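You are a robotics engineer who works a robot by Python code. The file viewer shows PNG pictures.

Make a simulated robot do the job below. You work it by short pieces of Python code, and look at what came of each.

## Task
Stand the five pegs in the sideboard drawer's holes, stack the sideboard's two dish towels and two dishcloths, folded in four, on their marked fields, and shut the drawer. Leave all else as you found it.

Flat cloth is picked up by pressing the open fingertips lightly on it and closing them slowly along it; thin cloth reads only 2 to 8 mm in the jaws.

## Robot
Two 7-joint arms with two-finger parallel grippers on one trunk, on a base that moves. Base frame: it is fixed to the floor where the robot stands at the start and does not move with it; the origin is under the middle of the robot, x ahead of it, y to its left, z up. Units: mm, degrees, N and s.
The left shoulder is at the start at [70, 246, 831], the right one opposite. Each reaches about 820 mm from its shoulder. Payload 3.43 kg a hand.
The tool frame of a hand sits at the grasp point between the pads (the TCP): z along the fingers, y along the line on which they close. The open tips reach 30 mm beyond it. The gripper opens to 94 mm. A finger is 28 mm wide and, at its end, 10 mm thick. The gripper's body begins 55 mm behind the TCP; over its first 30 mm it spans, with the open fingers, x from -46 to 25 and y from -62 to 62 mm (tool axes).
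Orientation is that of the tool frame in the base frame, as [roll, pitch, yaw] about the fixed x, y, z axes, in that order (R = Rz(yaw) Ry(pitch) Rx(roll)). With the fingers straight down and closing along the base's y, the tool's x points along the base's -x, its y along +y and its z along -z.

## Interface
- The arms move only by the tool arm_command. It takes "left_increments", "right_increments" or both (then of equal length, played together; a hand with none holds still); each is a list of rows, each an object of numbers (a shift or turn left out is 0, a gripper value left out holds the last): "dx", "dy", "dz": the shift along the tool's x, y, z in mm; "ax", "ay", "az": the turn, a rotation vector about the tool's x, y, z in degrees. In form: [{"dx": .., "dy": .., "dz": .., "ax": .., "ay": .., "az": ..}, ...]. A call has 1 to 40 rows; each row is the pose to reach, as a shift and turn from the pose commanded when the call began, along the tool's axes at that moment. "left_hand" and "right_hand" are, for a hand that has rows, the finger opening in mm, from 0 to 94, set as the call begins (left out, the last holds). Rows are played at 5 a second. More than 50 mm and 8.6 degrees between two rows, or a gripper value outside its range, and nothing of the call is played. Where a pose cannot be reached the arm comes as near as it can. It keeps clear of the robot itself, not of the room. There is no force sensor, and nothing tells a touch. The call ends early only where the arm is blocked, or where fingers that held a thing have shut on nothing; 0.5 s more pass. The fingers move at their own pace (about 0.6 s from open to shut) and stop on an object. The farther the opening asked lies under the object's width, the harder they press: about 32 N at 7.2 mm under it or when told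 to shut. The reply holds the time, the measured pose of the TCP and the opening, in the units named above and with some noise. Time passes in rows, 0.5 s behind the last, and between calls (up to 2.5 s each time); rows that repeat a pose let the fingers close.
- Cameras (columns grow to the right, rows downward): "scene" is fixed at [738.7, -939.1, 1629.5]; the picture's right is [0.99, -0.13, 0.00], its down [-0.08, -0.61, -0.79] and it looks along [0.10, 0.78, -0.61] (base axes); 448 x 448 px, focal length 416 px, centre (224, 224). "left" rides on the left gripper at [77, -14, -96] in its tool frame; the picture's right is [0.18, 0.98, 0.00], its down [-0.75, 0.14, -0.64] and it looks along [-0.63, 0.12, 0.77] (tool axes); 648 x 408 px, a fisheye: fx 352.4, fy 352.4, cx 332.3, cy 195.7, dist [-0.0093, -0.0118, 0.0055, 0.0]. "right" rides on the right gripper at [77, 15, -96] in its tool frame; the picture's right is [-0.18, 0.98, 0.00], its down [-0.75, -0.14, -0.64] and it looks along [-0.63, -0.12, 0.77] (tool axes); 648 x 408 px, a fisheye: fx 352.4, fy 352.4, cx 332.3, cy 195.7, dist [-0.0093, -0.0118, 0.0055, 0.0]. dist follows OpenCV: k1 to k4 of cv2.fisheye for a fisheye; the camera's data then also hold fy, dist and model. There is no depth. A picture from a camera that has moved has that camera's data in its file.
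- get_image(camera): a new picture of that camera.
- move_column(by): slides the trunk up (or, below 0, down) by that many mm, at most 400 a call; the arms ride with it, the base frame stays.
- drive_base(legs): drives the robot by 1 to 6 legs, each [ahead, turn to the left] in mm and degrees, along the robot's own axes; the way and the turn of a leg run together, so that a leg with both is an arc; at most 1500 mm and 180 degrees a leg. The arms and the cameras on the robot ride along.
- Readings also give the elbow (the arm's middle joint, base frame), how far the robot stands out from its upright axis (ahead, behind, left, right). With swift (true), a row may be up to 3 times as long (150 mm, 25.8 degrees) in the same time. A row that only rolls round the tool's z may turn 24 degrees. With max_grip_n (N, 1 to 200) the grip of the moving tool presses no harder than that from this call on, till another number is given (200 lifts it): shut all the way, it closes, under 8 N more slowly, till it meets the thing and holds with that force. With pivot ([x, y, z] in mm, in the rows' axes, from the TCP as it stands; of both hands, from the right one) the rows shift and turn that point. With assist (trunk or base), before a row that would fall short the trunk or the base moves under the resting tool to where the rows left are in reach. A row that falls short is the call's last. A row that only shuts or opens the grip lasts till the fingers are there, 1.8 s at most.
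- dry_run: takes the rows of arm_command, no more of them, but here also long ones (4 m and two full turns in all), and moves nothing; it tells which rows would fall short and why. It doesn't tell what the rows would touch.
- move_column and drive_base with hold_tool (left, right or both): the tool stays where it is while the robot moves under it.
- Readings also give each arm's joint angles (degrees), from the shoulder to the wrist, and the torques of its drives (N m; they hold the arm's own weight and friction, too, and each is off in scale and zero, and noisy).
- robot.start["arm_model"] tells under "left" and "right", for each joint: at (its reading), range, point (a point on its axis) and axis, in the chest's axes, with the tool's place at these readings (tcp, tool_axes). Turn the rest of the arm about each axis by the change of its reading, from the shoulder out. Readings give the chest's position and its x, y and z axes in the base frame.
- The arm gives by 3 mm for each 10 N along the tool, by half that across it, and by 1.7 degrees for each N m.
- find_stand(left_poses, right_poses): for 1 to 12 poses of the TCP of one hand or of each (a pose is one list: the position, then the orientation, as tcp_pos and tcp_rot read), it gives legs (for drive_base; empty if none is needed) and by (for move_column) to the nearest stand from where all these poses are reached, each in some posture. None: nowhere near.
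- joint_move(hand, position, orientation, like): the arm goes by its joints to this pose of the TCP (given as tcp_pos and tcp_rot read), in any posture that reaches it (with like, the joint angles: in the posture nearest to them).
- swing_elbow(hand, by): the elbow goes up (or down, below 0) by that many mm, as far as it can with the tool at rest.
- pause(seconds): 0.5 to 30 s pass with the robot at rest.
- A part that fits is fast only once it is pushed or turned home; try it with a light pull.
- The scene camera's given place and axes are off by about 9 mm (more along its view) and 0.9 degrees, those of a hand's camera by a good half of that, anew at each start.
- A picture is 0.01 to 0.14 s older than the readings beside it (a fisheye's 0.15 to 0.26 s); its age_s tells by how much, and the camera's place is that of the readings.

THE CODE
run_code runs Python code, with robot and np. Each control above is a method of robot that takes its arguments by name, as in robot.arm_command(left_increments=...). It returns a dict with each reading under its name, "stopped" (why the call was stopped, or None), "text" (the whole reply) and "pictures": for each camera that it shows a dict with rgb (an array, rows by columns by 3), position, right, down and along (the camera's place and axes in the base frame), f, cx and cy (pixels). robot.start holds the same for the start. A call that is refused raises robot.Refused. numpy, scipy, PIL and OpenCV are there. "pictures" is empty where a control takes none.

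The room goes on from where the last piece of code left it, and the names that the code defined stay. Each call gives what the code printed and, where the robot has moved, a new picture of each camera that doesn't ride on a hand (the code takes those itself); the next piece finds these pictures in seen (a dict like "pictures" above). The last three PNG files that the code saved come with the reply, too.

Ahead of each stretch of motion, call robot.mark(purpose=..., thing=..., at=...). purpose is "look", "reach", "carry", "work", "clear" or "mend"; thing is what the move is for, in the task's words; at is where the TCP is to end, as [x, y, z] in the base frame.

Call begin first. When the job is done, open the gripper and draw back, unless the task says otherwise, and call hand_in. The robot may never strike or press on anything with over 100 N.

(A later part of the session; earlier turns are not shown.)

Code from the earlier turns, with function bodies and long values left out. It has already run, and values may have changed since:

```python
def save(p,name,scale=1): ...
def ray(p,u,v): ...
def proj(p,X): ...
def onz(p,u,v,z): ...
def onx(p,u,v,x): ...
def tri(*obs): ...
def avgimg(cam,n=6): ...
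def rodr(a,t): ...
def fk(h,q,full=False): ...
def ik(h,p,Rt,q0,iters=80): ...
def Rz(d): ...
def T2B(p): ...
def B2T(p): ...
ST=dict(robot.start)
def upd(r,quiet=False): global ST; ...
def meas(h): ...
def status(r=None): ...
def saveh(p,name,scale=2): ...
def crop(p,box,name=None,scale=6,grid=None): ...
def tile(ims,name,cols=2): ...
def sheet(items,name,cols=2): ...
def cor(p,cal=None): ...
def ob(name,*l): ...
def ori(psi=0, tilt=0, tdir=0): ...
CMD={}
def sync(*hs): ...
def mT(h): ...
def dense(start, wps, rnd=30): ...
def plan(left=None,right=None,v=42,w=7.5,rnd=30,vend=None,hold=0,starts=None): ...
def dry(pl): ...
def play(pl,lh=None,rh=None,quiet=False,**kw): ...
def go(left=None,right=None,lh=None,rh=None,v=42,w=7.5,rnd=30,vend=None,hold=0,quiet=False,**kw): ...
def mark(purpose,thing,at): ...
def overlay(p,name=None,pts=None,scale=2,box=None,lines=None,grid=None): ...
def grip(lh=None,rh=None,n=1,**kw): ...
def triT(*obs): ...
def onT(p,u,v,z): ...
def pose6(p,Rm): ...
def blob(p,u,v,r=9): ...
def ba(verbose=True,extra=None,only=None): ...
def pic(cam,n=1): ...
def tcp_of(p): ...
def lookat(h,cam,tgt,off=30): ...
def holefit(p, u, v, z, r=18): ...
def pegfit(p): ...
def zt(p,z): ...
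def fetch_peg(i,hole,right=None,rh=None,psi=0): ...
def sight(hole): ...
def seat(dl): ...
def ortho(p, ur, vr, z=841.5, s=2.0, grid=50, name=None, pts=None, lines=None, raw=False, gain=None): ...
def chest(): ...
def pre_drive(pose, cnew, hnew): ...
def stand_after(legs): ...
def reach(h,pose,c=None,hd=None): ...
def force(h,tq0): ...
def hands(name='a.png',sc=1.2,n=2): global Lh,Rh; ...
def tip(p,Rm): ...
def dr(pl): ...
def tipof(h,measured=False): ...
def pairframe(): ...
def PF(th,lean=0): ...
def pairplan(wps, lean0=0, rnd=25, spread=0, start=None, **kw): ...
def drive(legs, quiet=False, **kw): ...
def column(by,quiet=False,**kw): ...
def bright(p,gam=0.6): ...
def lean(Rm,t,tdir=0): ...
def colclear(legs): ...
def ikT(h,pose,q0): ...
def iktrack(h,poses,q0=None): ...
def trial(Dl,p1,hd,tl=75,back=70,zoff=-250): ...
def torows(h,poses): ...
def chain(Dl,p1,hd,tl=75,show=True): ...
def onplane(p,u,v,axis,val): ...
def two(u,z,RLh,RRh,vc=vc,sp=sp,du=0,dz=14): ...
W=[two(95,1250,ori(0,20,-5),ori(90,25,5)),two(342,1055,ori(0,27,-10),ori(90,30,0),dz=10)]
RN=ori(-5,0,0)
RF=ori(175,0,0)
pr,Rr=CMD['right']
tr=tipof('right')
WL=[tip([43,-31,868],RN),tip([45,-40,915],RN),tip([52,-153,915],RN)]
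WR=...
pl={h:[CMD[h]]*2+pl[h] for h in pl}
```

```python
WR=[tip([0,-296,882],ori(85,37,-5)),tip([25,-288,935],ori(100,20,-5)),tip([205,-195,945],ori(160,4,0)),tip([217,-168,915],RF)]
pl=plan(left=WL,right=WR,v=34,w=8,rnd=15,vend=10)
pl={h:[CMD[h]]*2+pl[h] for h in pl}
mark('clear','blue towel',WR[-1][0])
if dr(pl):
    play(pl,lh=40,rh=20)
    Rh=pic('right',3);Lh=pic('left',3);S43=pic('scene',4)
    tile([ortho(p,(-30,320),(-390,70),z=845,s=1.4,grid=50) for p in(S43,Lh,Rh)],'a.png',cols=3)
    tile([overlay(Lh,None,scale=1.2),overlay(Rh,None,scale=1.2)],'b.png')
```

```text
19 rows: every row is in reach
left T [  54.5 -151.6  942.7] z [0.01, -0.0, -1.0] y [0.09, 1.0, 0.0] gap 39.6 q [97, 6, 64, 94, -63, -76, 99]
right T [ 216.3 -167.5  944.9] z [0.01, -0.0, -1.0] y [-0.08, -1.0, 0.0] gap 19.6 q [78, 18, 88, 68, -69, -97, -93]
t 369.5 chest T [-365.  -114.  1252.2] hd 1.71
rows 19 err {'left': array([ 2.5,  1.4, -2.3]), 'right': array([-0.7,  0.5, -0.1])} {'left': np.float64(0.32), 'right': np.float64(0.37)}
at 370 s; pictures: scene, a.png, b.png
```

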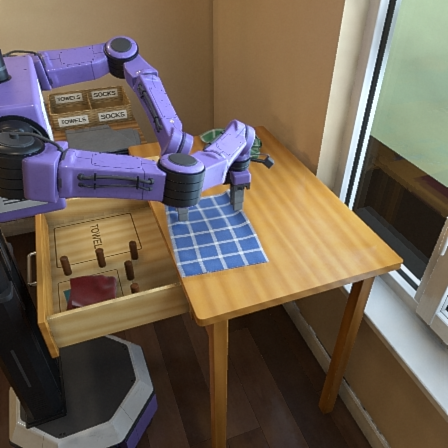

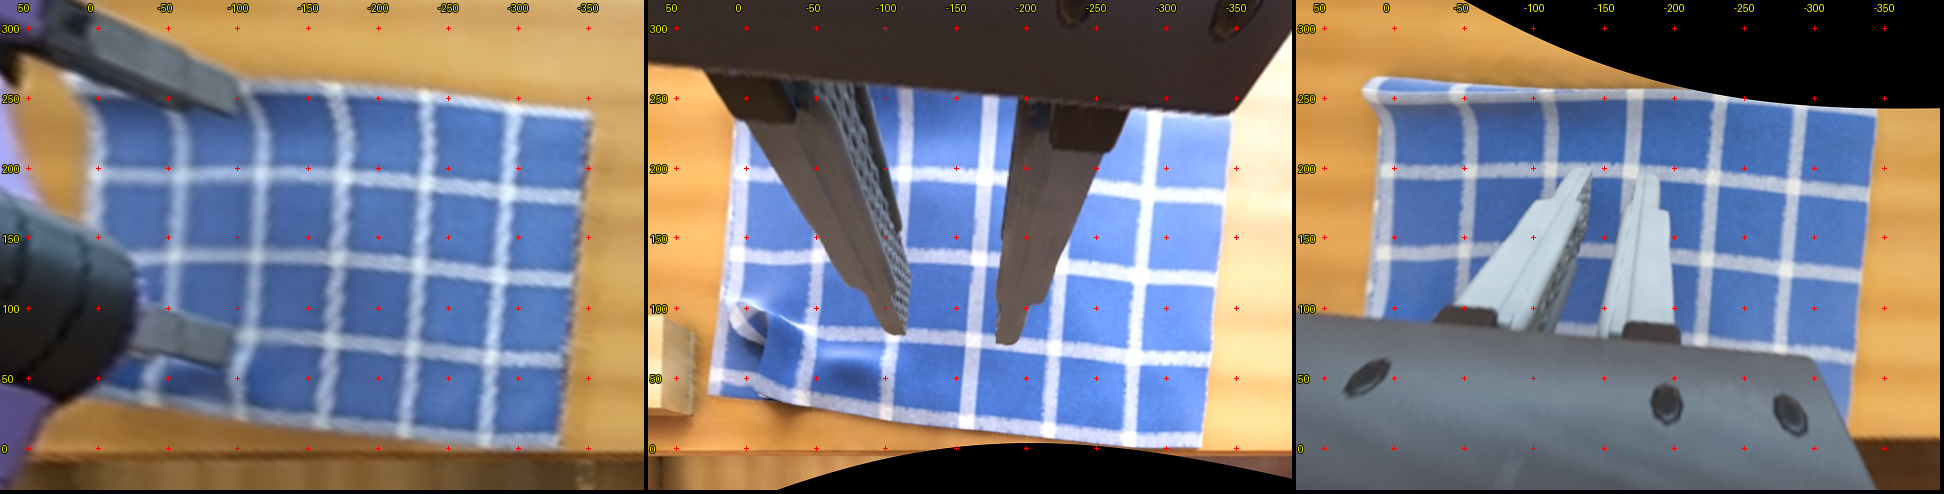

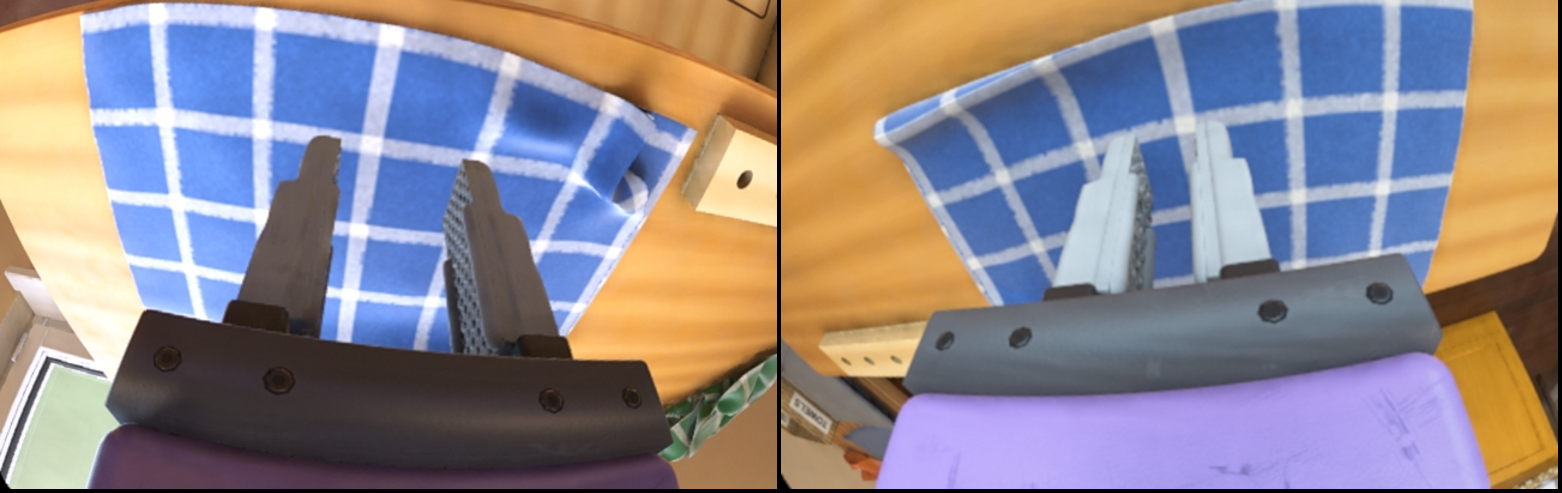

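```python
sync()
PN=np.array([50,-153,840.5]);PF_=np.array([211,-166.5,840.5])
mark('reach','blue towel',PN+[0,0,30])
go(left=[tip(PN+[0,0,12],RN),tip(PN,RN)],right=[tip(PF_+[0,0,12],RF),tip(PF_,RF)],lh=76,rh=76,v=20,rnd=5,vend=3,hold=1)
print(tipof('left',True),tipof('right',True))
```

```text
left T [  49.2 -153.3  873. ] z [0.0, -0.0, -1.0] y [0.09, 1.0, 0.0] gap 75.7 q [89, 2, 59, 88, -71, -70, 98]
right T [ 211.7 -166.4  872. ] z [0.0, -0.0, -1.0] y [-0.09, -1.0, 0.0] gap 76.3 q [72, 14, 86, 61, -76, -88, -99]
t 371.4 chest T [-366.  -114.1 1253. ] hd 1.71
rows 8 err {'left': array([-0.8, -0.3,  2.5]), 'right': array([0.7, 0.1, 1.5])} {'left': np.float64(0.22), 'right': np.float64(0.24)}
[  49.3 -153.3  843. ] [ 211.8 -166.4  842. ]
at 371 s; pictures: scene
```

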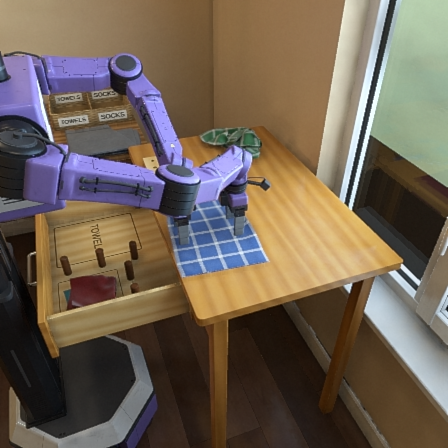

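```python
CMD_R=tip(PF_-[0,0,1],RF)
play({'left':[CMD['left']],'right':[CMD_R]},lh=0,rh=0,max_grip_n=22)
Rh=pic('right',2);Lh=pic('left',2);S44=pic('scene',2)
tile([overlay(Lh,None,scale=1.2),overlay(Rh,None,scale=1.2)],'b.png')
```

```text
left T [  48.7 -154.6  873. ] z [0.0, 0.0, -1.0] y [0.08, 1.0, 0.0] gap 10.3 q [89, 2, 59, 87, -70, -70, 98]
right T [ 211.  -167.1  872. ] z [0.0, -0.0, -1.0] y [-0.09, -1.0, 0.0] gap 13.9 q [72, 15, 85, 61, -76, -88, -99]
t 373.5 chest T [-366.3 -114.6 1252.8] hd 1.71
rows 1 err {'left': array([-1.3, -1.6,  2.5]), 'right': array([ 0. , -0.6,  2.5])} {'left': np.float64(0.2), 'right': np.float64(0.24)}
at 374 s; pictures: scene, b.png
```

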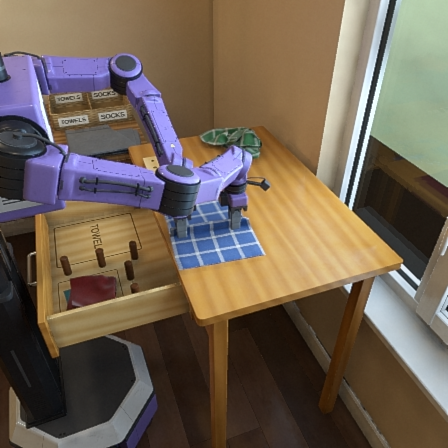

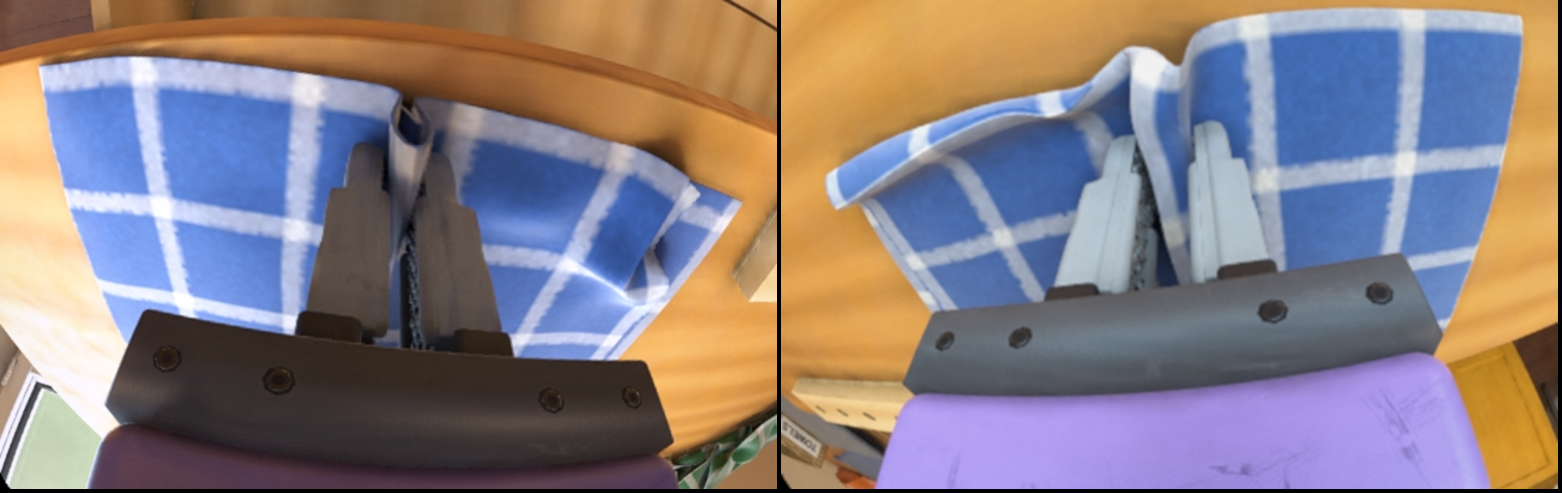

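```python
grip(lh=0,rh=0,n=1,max_grip_n=200)
Rh=pic('right',2);Lh=pic('left',2)
tile([overlay(Lh,None,scale=5,box=(270,50,410,230)),overlay(Rh,None,scale=5,box=(250,10,410,230))],'b.png')
```

```text
left T [  48.7 -154.6  873. ] z [0.0, -0.0, -1.0] y [0.08, 1.0, -0.0] gap 6.6 q [89, 2, 59, 88, -70, -70, 98]
right T [ 211.  -167.1  872.1] z [0.0, -0.0, -1.0] y [-0.08, -1.0, 0.0] gap 3.3 q [72, 14, 85, 61, -76, -88, -99]
t 375.1 chest T [-366.5 -114.5 1252.8] hd 1.71
rows 1 err {'left': array([-1.3, -1.6,  2.5]), 'right': array([ 0. , -0.6,  2.6])} {'left': np.float64(0.3), 'right': np.float64(0.24)}
at 375 s; pictures: scene, b.png
```

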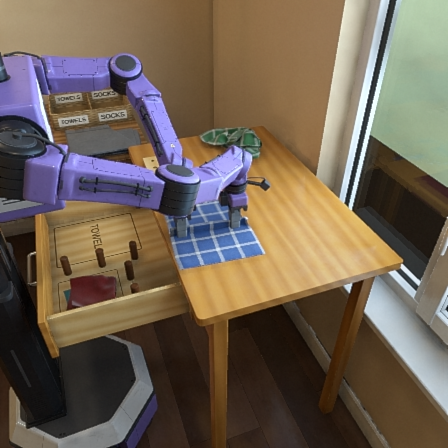

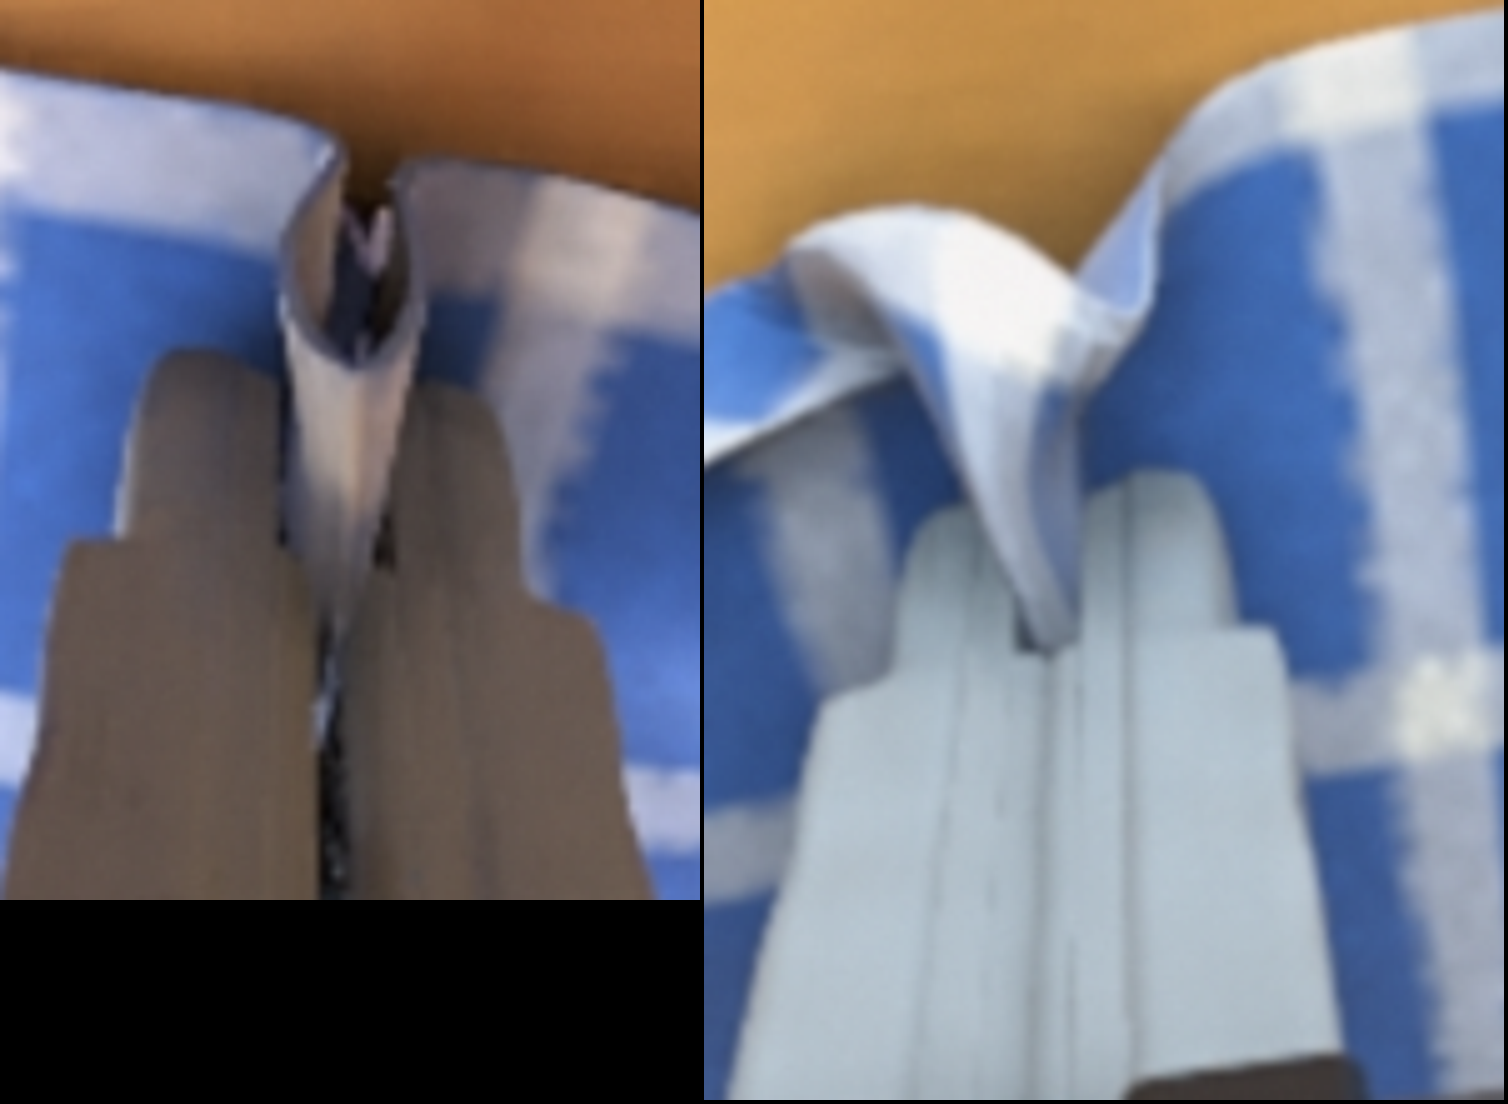

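```python
mark('carry','blue towel',(-280,20,742))
go(left=[tip([49,-154,900],RN)],right=[tip([211,-167,900],RF)],v=18,vend=8)
Rh=pic('right',2);Lh=pic('left',2);S44=pic('scene',3)
tile([overlay(Lh,None,scale=3,box=(170,0,520,260)),overlay(S44,None,scale=6.5,box=(150,170,280,290))],'b.png')
```

```text
left T [  48.7 -154.7  931.1] z [0.0, -0.0, -1.0] y [0.09, 1.0, -0.0] gap 6.4 q [96, 5, 63, 93, -64, -74, 100]
right T [ 211.2 -167.2  929.9] z [0.0, -0.0, -1.0] y [-0.09, -1.0, 0.0] gap 3.3 q [77, 18, 87, 68, -71, -95, -94]
t 376.8 chest T [-365.  -114.  1253.6] hd 1.71
rows 6 err {'left': array([-0.3, -0.7,  1.1]), 'right': array([ 0.2, -0.2, -0.1])} {'left': np.float64(0.17), 'right': np.float64(0.14)}
at 377 s; pictures: scene, b.png
```

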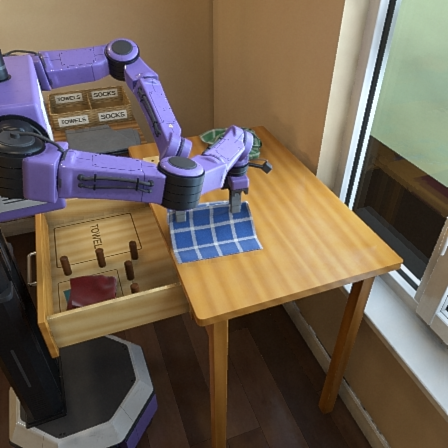

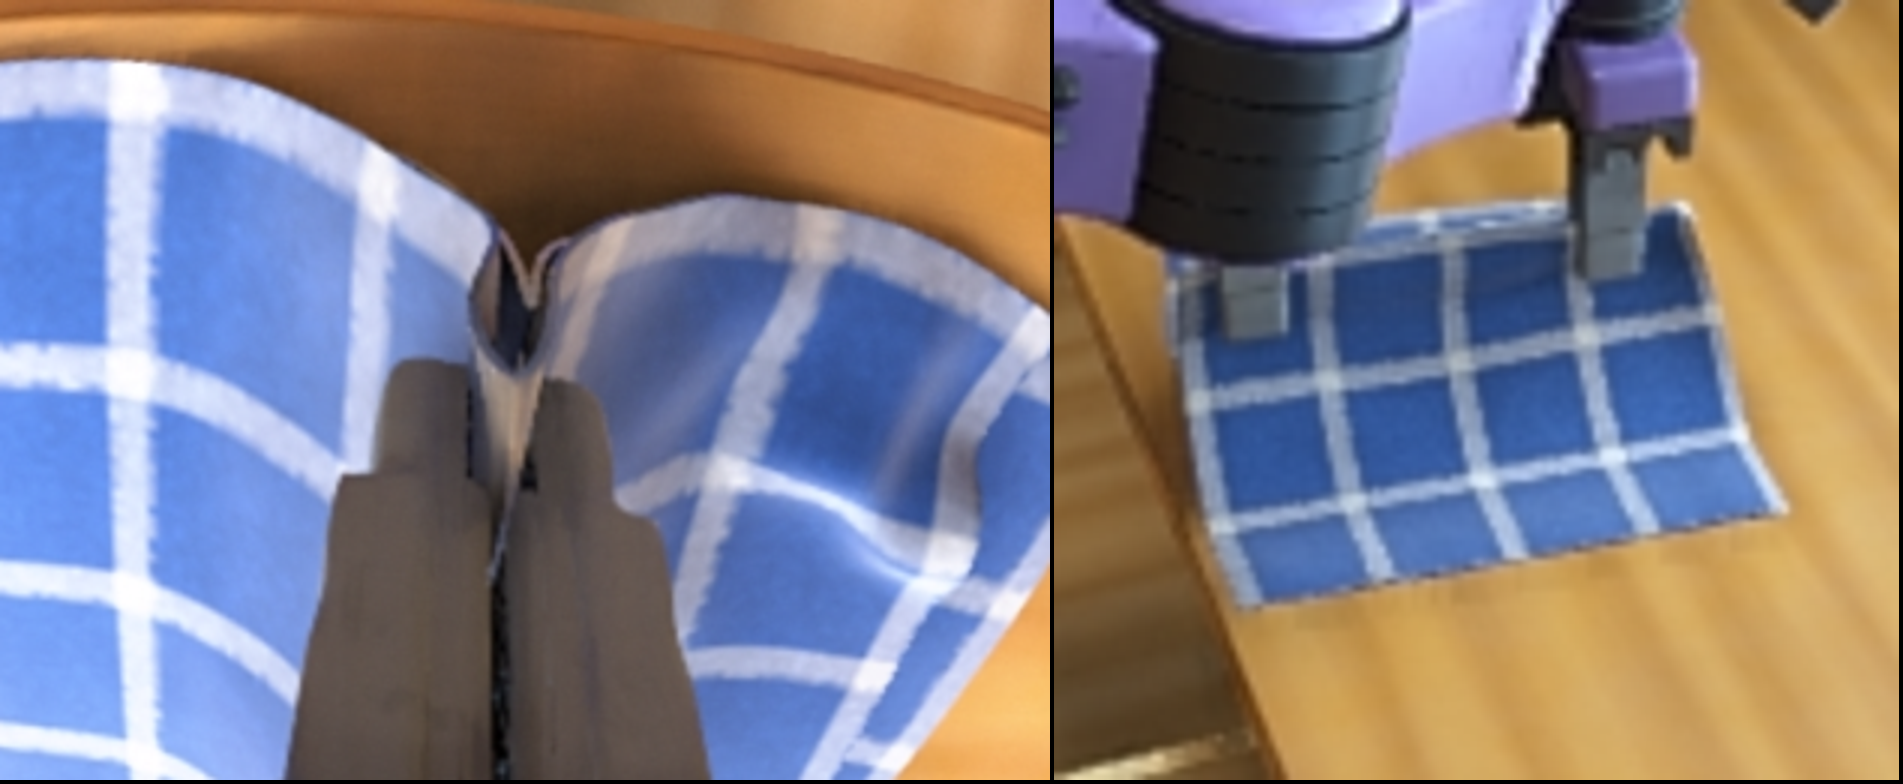

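```python
legs=[[-200,30]]
cl,cn,hn=colclear(legs);print(cl,cn,hn)
def laypose(v,z,t,un=-279,uf=-117): return tip([un,v,z],ori(0,t,90)),tip([uf,v,z],ori(180,t,90))
a,b=laypose(195,1030,8)
A,B=pre_drive(a,cn,hn),pre_drive(b,cn,hn);print(A[0],B[0])
for vz in[(200,870,8),(15,712,12)]:
    a,b=laypose(*vz);print(reach('left',a,cn,hn),reach('right',b,cn,hn))
print({k:v for k,v in ST.items() if 'stand' in k or 'ahead' in k or 'out' in k})
```

```text
26 [-554.4 -170.9 1253.6] 31.71439993230048
[  54.3   61.5 1059.7] [ 194.6  -19.5 1059.7]
(394, [413.0, 145.0, -166.0]) (593, [551.0, 60.0, -166.0])
(487, [308.0, -26.0, -326.0]) (516, [446.0, -111.0, -326.0])
{'stands out': [680.0, 270.0, 320.0, 380.0], "left joints allow a turn about the tool's z of": [280.0, -100.0], "right joints allow a turn about the tool's z of": [310.0, -80.0]}
at 377 s; pictures: none, as the robot has not moved
```

```python
a,b=laypose(190,1035,8)
A,B=pre_drive(a,cn,hn),pre_drive(b,cn,hn)
pl=plan(left=[tip([50,-150,1020],RN),A],right=[tip([211,-165,1020],RF),B],v=26,w=5,rnd=45,vend=6)
print([round(np.linalg.norm((x[0]+30*x[1][:,2])-(y[0]+30*y[1][:,2]))) for x,y in zip(pl['left'],pl['right'])])
if dr(pl):
    play(pl)
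    Rh=pic('right',2);Lh=pic('left',2);S44=pic('scene',3)
    tile([overlay(Lh,None,scale=3,box=(200,0,480,260)),overlay(Rh,None,scale=3,box=(200,0,440,260))],'b.png')
```

```text
[162, 162, 162, 162, 161, 159, 159, 158, 158, 158, 159, 160, 161, 162, 162]
15 rows: every row is in reach
left T [  51.7   56.7 1065.3] z [0.07, 0.12, -0.99] y [0.49, 0.86, 0.14] gap 6.4 q [113, 46, 66, 122, -56, -97, 71]
right T [ 193.1  -23.4 1064.7] z [0.07, 0.12, -0.99] y [-0.5, -0.86, -0.14] gap 3.3 q [91, 2, 88, 64, -59, -97, -57]
t 380.2 chest T [-365.  -113.7 1254. ] hd 1.71
rows 15 err {'left': array([-0.1, -0.5,  0.6]), 'right': array([ 1. ,  0.4, -0. ])} {'left': np.float64(0.28), 'right': np.float64(0.14)}
at 380 s; pictures: scene, b.png
```

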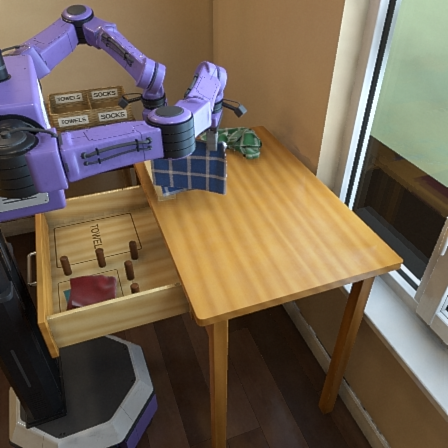

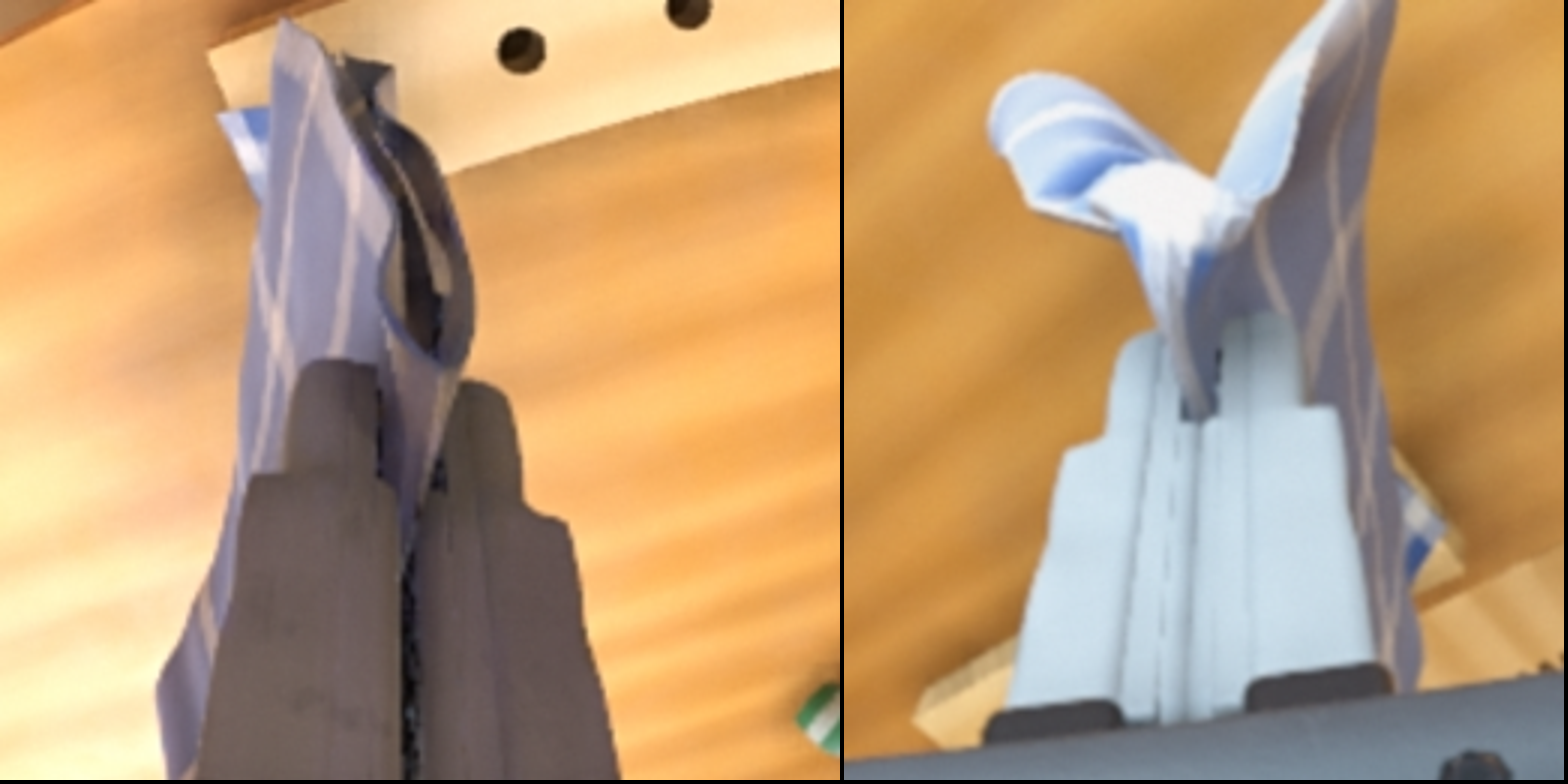

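```python
crop(S44,(135,120,255,210),'a.png',8,grid=10)
drive(legs)
print(tipof('left',True),tipof('right',True))
Rh=pic('right',2);Lh=pic('left',2);S45=pic('scene',3)
tile([overlay(Lh,None,scale=1.5),overlay(Rh,None,scale=1.5)],'b.png')
```

```text
left T [-278.5  181.9 1066.3] z [-0.0, 0.14, -0.99] y [0.01, 0.99, 0.14] gap 6.4 q [114, 46, 66, 122, -56, -97, 71]
right T [-116.5  181.3 1065.2] z [0.0, 0.14, -0.99] y [-0.01, -0.99, -0.14] gap 3.3 q [91, 2, 88, 64, -59, -97, -57]
t 383.2 chest T [-559.3 -170.1 1254. ] hd 30.94
[-278.5  186.1 1036.6] [-116.5  185.4 1035.5]
at 383 s; pictures: scene, a.png, b.png
```

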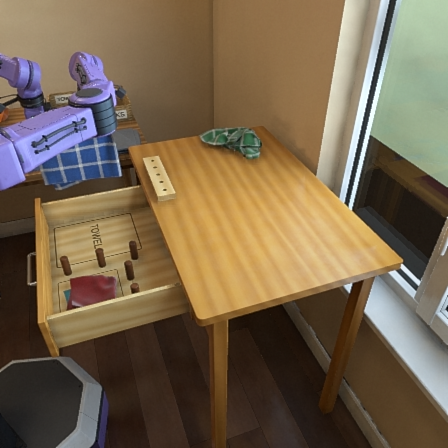

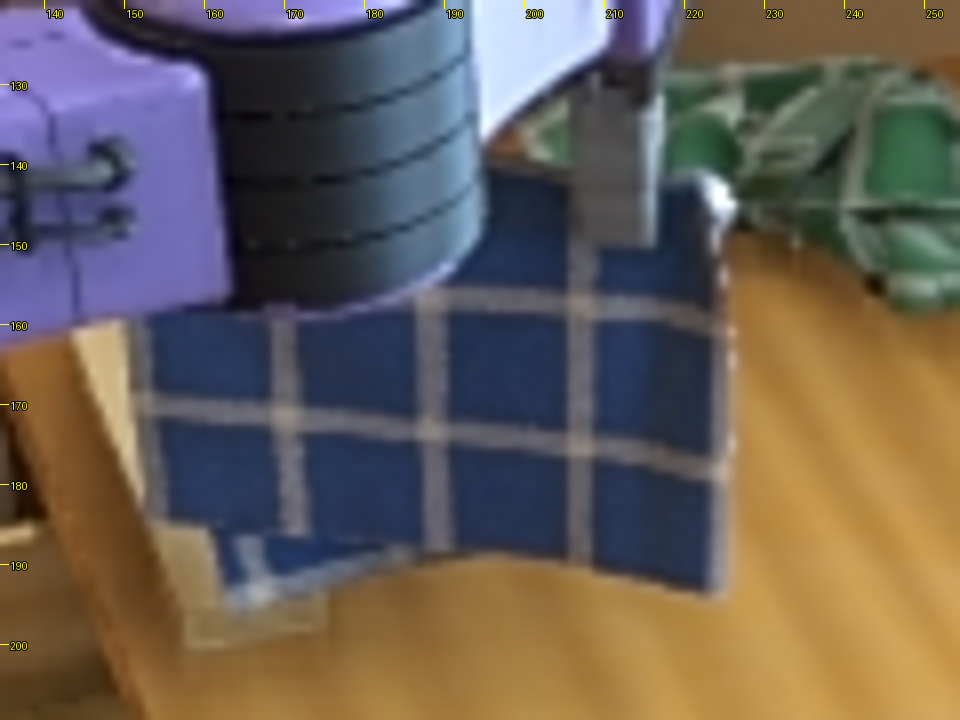

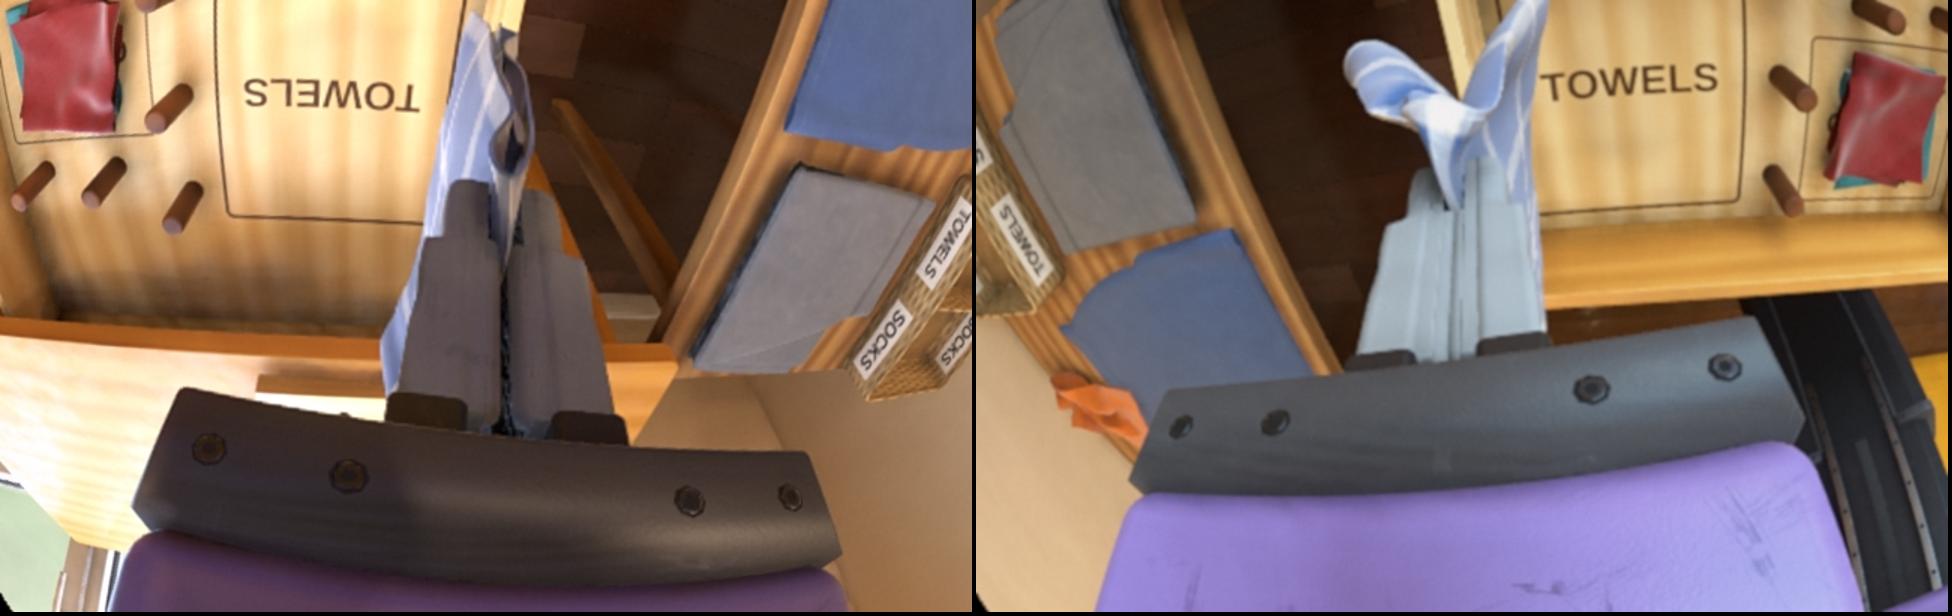

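```python
Rh=pic('right',3);Lh=pic('left',3);S45=pic('scene',5)
overlay(S45,'a.png',None,scale=10,box=(25,115,140,205),grid=10)
tile([overlay(Lh,None,scale=3.3,box=(220,0,420,290),grid=20),overlay(Rh,None,scale=3.3,box=(220,0,420,290),grid=20)],'b.png')
```

```text
at 385 s; pictures: a.png, b.png
```

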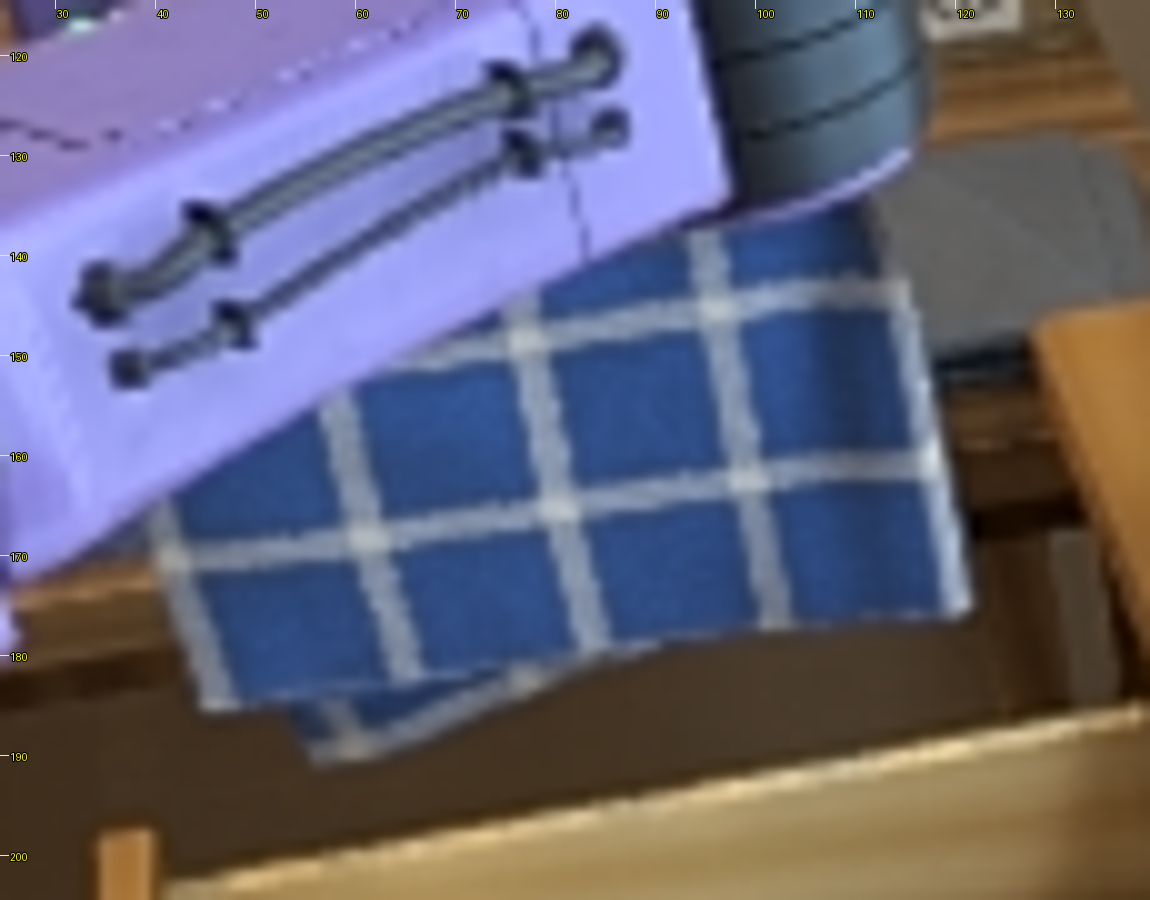

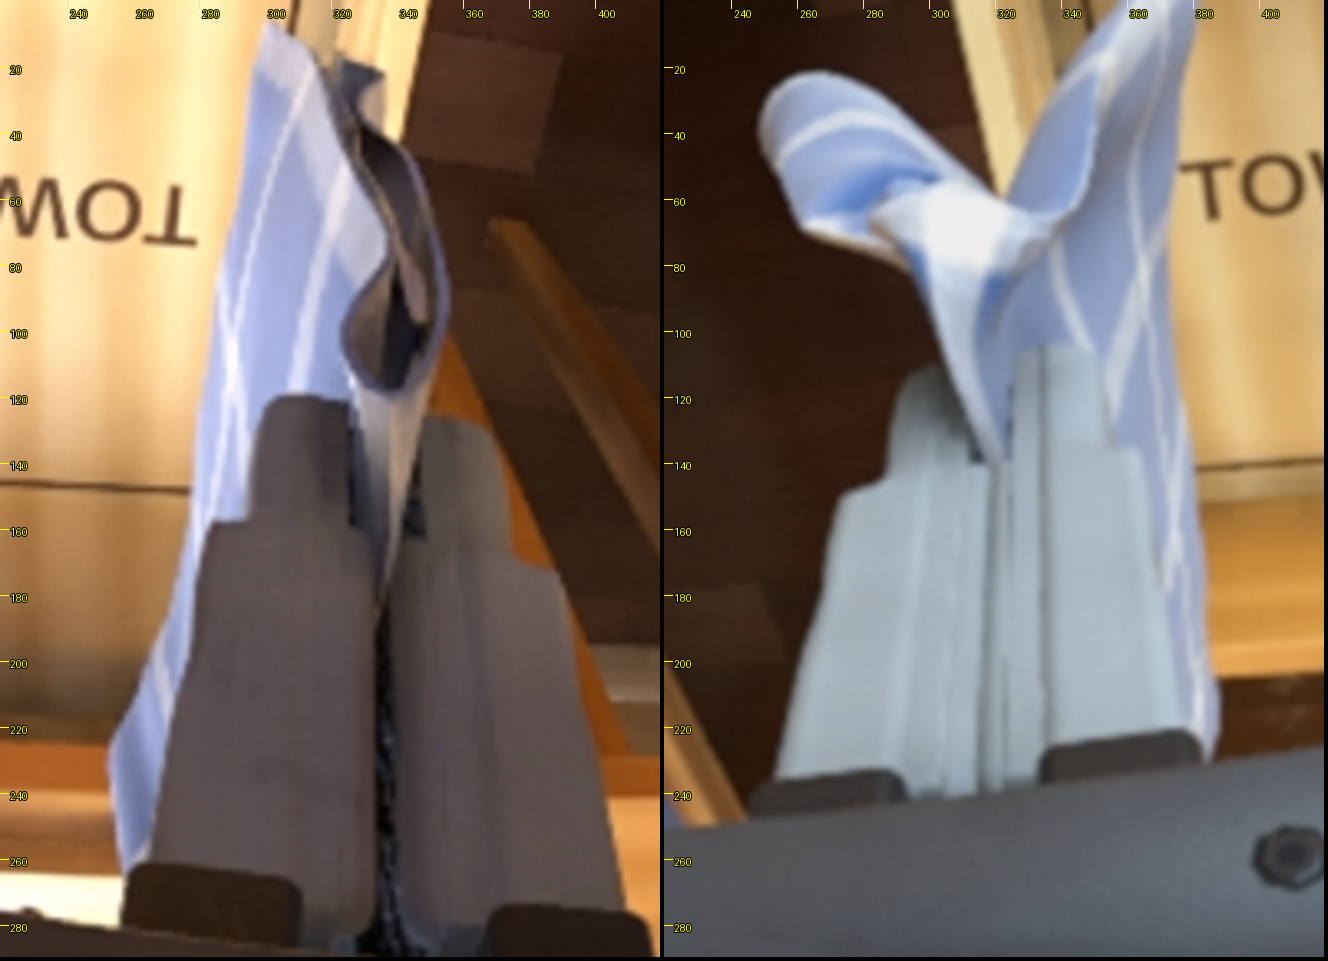

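```python
print('K4',triT((Lh,301,6),(S45,44.5,185.5)))
print('far right half',triT((Lh,254,231),(S45,122,176)))
for q in[(320,18),(336,20),(328,30)]: print('K2',q,triT((Lh,*q),(S45,56,191)))
print('K2 on v',[onplane(S45,56,191,1,v).round() for v in(180,195,210)])
print('far left half ray',[onT(Rh,250,38,z).round() for z in(860,880,900,920)])
print('far left half ray',[onT(Rh,263,69,z).round() for z in(860,880,900,920)])
```

```text
K4 (array([-312.4,  178.9,  893.1]), [1.2, 1.2])
far right half (array([-68.2, 157.9, 888.3]), [1.0, 1.0])
K2 (320, 18) (array([-290.7,  202.1,  849.5]), [4.1, 4.1])
K2 (336, 20) (array([-290.6,  217.7,  840.7]), [2.6, 2.6])
K2 (328, 30) (array([-285.7,  209.8,  847. ]), [1.7, 1.7])
K2 on v [array([-285.,  180.,  864.]), array([-286.,  195.,  855.]), array([-287.,  210.,  846.])]
far left half ray [array([-101.,  282.,  860.]), array([-97., 274., 880.]), array([-93., 265., 900.]), array([-89., 257., 920.])]
far left half ray [array([-134.,  279.,  860.]), array([-128.,  270.,  880.]), array([-122.,  262.,  900.]), array([-116.,  254.,  920.])]
at 385 s; pictures: none, as the robot has not moved
```

```python
sync()
path=[(262,990,20),(266,902,22),(215,893,22),(160,860,20),(115,800,17),(80,748,14),(50,723,12),(32,717,12)]
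W=[laypose(*p,un=-281,uf=-119) for p in path]
pl=plan(left=[w[0] for w in W],right=[w[1] for w in W],v=24,w=5,rnd=22,vend=6)
mark('carry','blue towel',W[-1][0][0])
if dr(pl):
    play(pl)
    Rh=pic('right',2);Lh=pic('left',2);S46=pic('scene',4)
    tile([overlay(Lh,None,scale=1.5),overlay(Rh,None,scale=1.5)],'b.png')
    tile([ortho(p,(-370,-20),(-70,250),z=705,s=2,grid=50) for p in(S46,Lh,Rh)],'a.png',cols=3)
```

```text
22 rows: every row is in reach
left T [-279.9   26.1  746.2] z [-0.0, 0.21, -0.98] y [-0.0, 0.98, 0.21] gap 6.4 q [69, 7, 55, 91, -99, -79, 93]
right T [-117.9   25.8  745.7] z [-0.0, 0.2, -0.98] y [0.0, -0.98, -0.2] gap 3.3 q [63, 22, 71, 76, -98, -53, -70]
t 389.6 chest T [-557.4 -169.7 1254.1] hd 30.95
rows 22 err {'left': array([ 1.1,  0.4, -0.1]), 'right': array([ 1.1,  0. , -0.6])} {'left': np.float64(0.22), 'right': np.float64(0.37)}
at 390 s; pictures: scene, b.png, a.png
```

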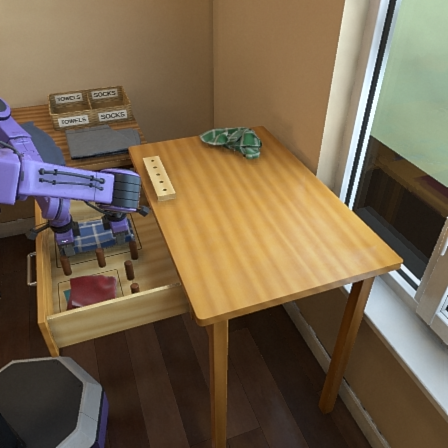

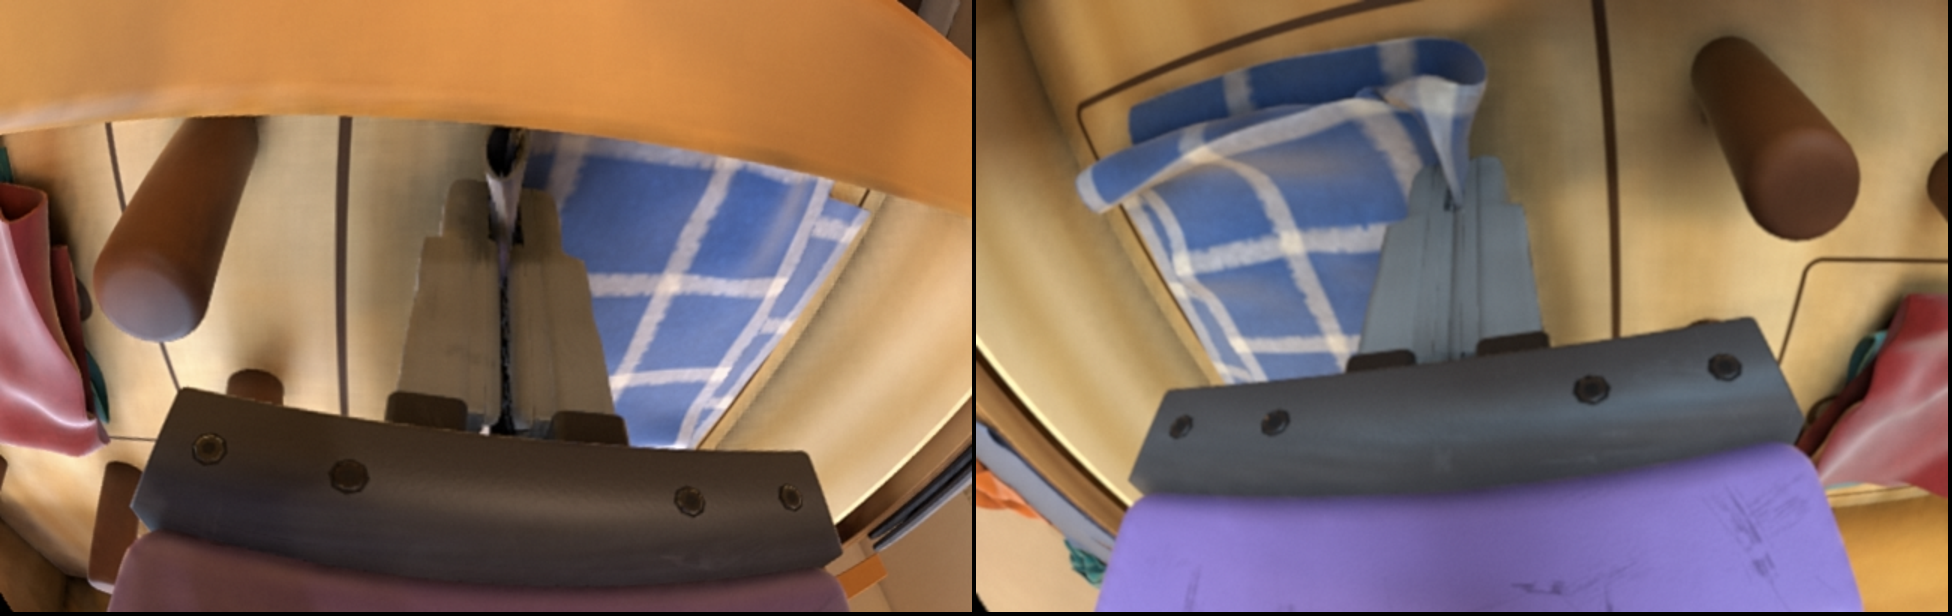

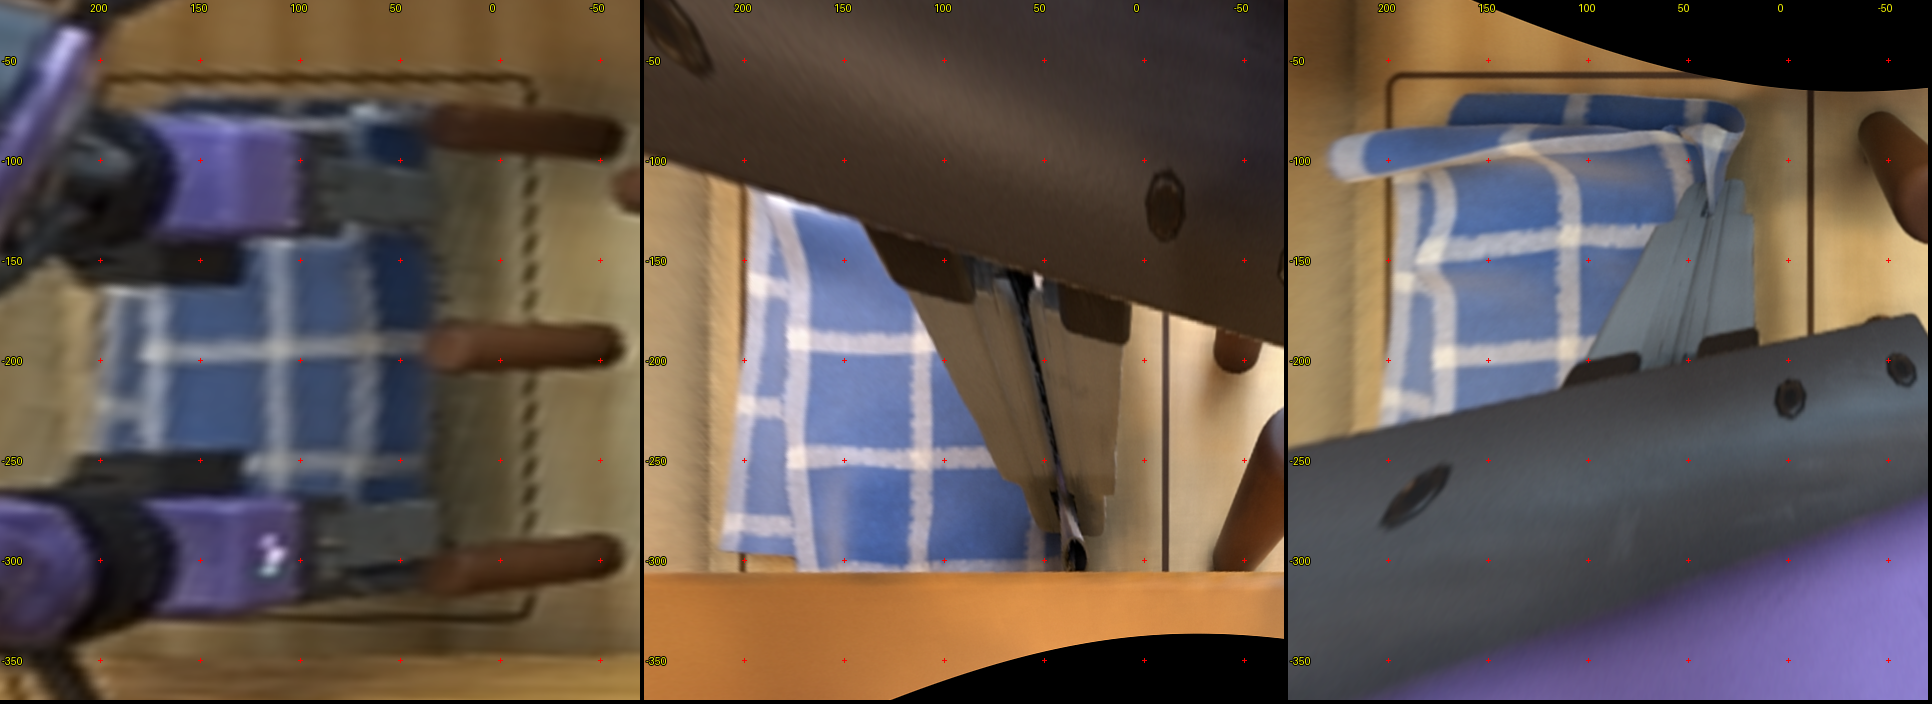

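```python
back=[[200,-30]]
cl,cb,hb=colclear(back);print(cl,cb,hb)
RK=ori(-90,8,90)
wait=pre_drive(tip([150,-310,1000],ori(80,50,80)),cb,hb)
WL=[tip([-281,26,790],ori(0,8,90)),tip([-266,110,850],ori(-45,8,90)),tip([-257,192,800],RK)]
WR=[tip([-121,26,800],ori(180,8,90)),tip([-125,0,920],ori(170,12,100)),wait]
pl=plan(left=WL,right=WR,v=34,w=8,rnd=25,vend=10)
pl={h:[CMD[h]]*2+pl[h] for h in pl}
mark('mend','blue towel',WL[-1][0])
print(iktrack('right',pl['right'])[::4],iktrack('left',pl['left'])[::4])
if dr(pl):
    play(pl,lh=26,rh=26)
    Rh=pic('right',2);Lh=pic('left',3);S47=pic('scene',4)
    tile([overlay(Lh,None,scale=1.5),overlay(Rh,None,scale=1.5)],'b.png')
    tile([ortho(p,(-370,-20),(-70,250),z=703,s=2.5,grid=50) for p in(S47,Lh)],'a.png',cols=3)
```

```text
23 [-367.2 -115.3 1254.1] 0.9546908771590878
[([63, 22, 71, 77, -99, -53, -69], 0), ([72, 27, 72, 89, -91, -65, -62], 0), ([81, 36, 74, 103, -84, -71, -52], 0), ([84, 48, 79, 109, -72, -70, -50], 0), ([80, 62, 84, 105, -53, -62, -55], 0), ([76, 70, 88, 101, -35, -58, -56], 0)] [([69, 7, 55, 91, -99, -79, 93], 0), ([76, 13, 58, 103, -94, -81, 94], 0), ([84, 22, 60, 109, -88, -82, 60], 0), ([86, 29, 61, 110, -87, -82, 26], 0), ([83, 32, 61, 106, -90, -79, 0], 0), ([81, 34, 61, 101, -91, -75, -22], 0)]
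22 rows: every row is in reach
left T [-255.5  187.7  829.4] z [0.0, 0.14, -0.99] y [1.0, -0.0, -0.0] gap 26.4 q [81, 34, 61, 100, -91, -75, -24]
right T [  -2.8 -101.1 1019. ] z [-0.26, 0.72, -0.64] y [-0.94, -0.34, 0.0] gap 26.2 q [77, 71, 88, 101, -33, -58, -57]
t 395.0 chest T [-557.4 -169.9 1253.9] hd 30.95
rows 22 err {'left': array([ 1.5, -0.1, -0.3]), 'right': array([ 1.4,  0.2, -0.3])} {'left': np.float64(0.14), 'right': np.float64(0.07)}
at 395 s; pictures: scene, b.png, a.png
```

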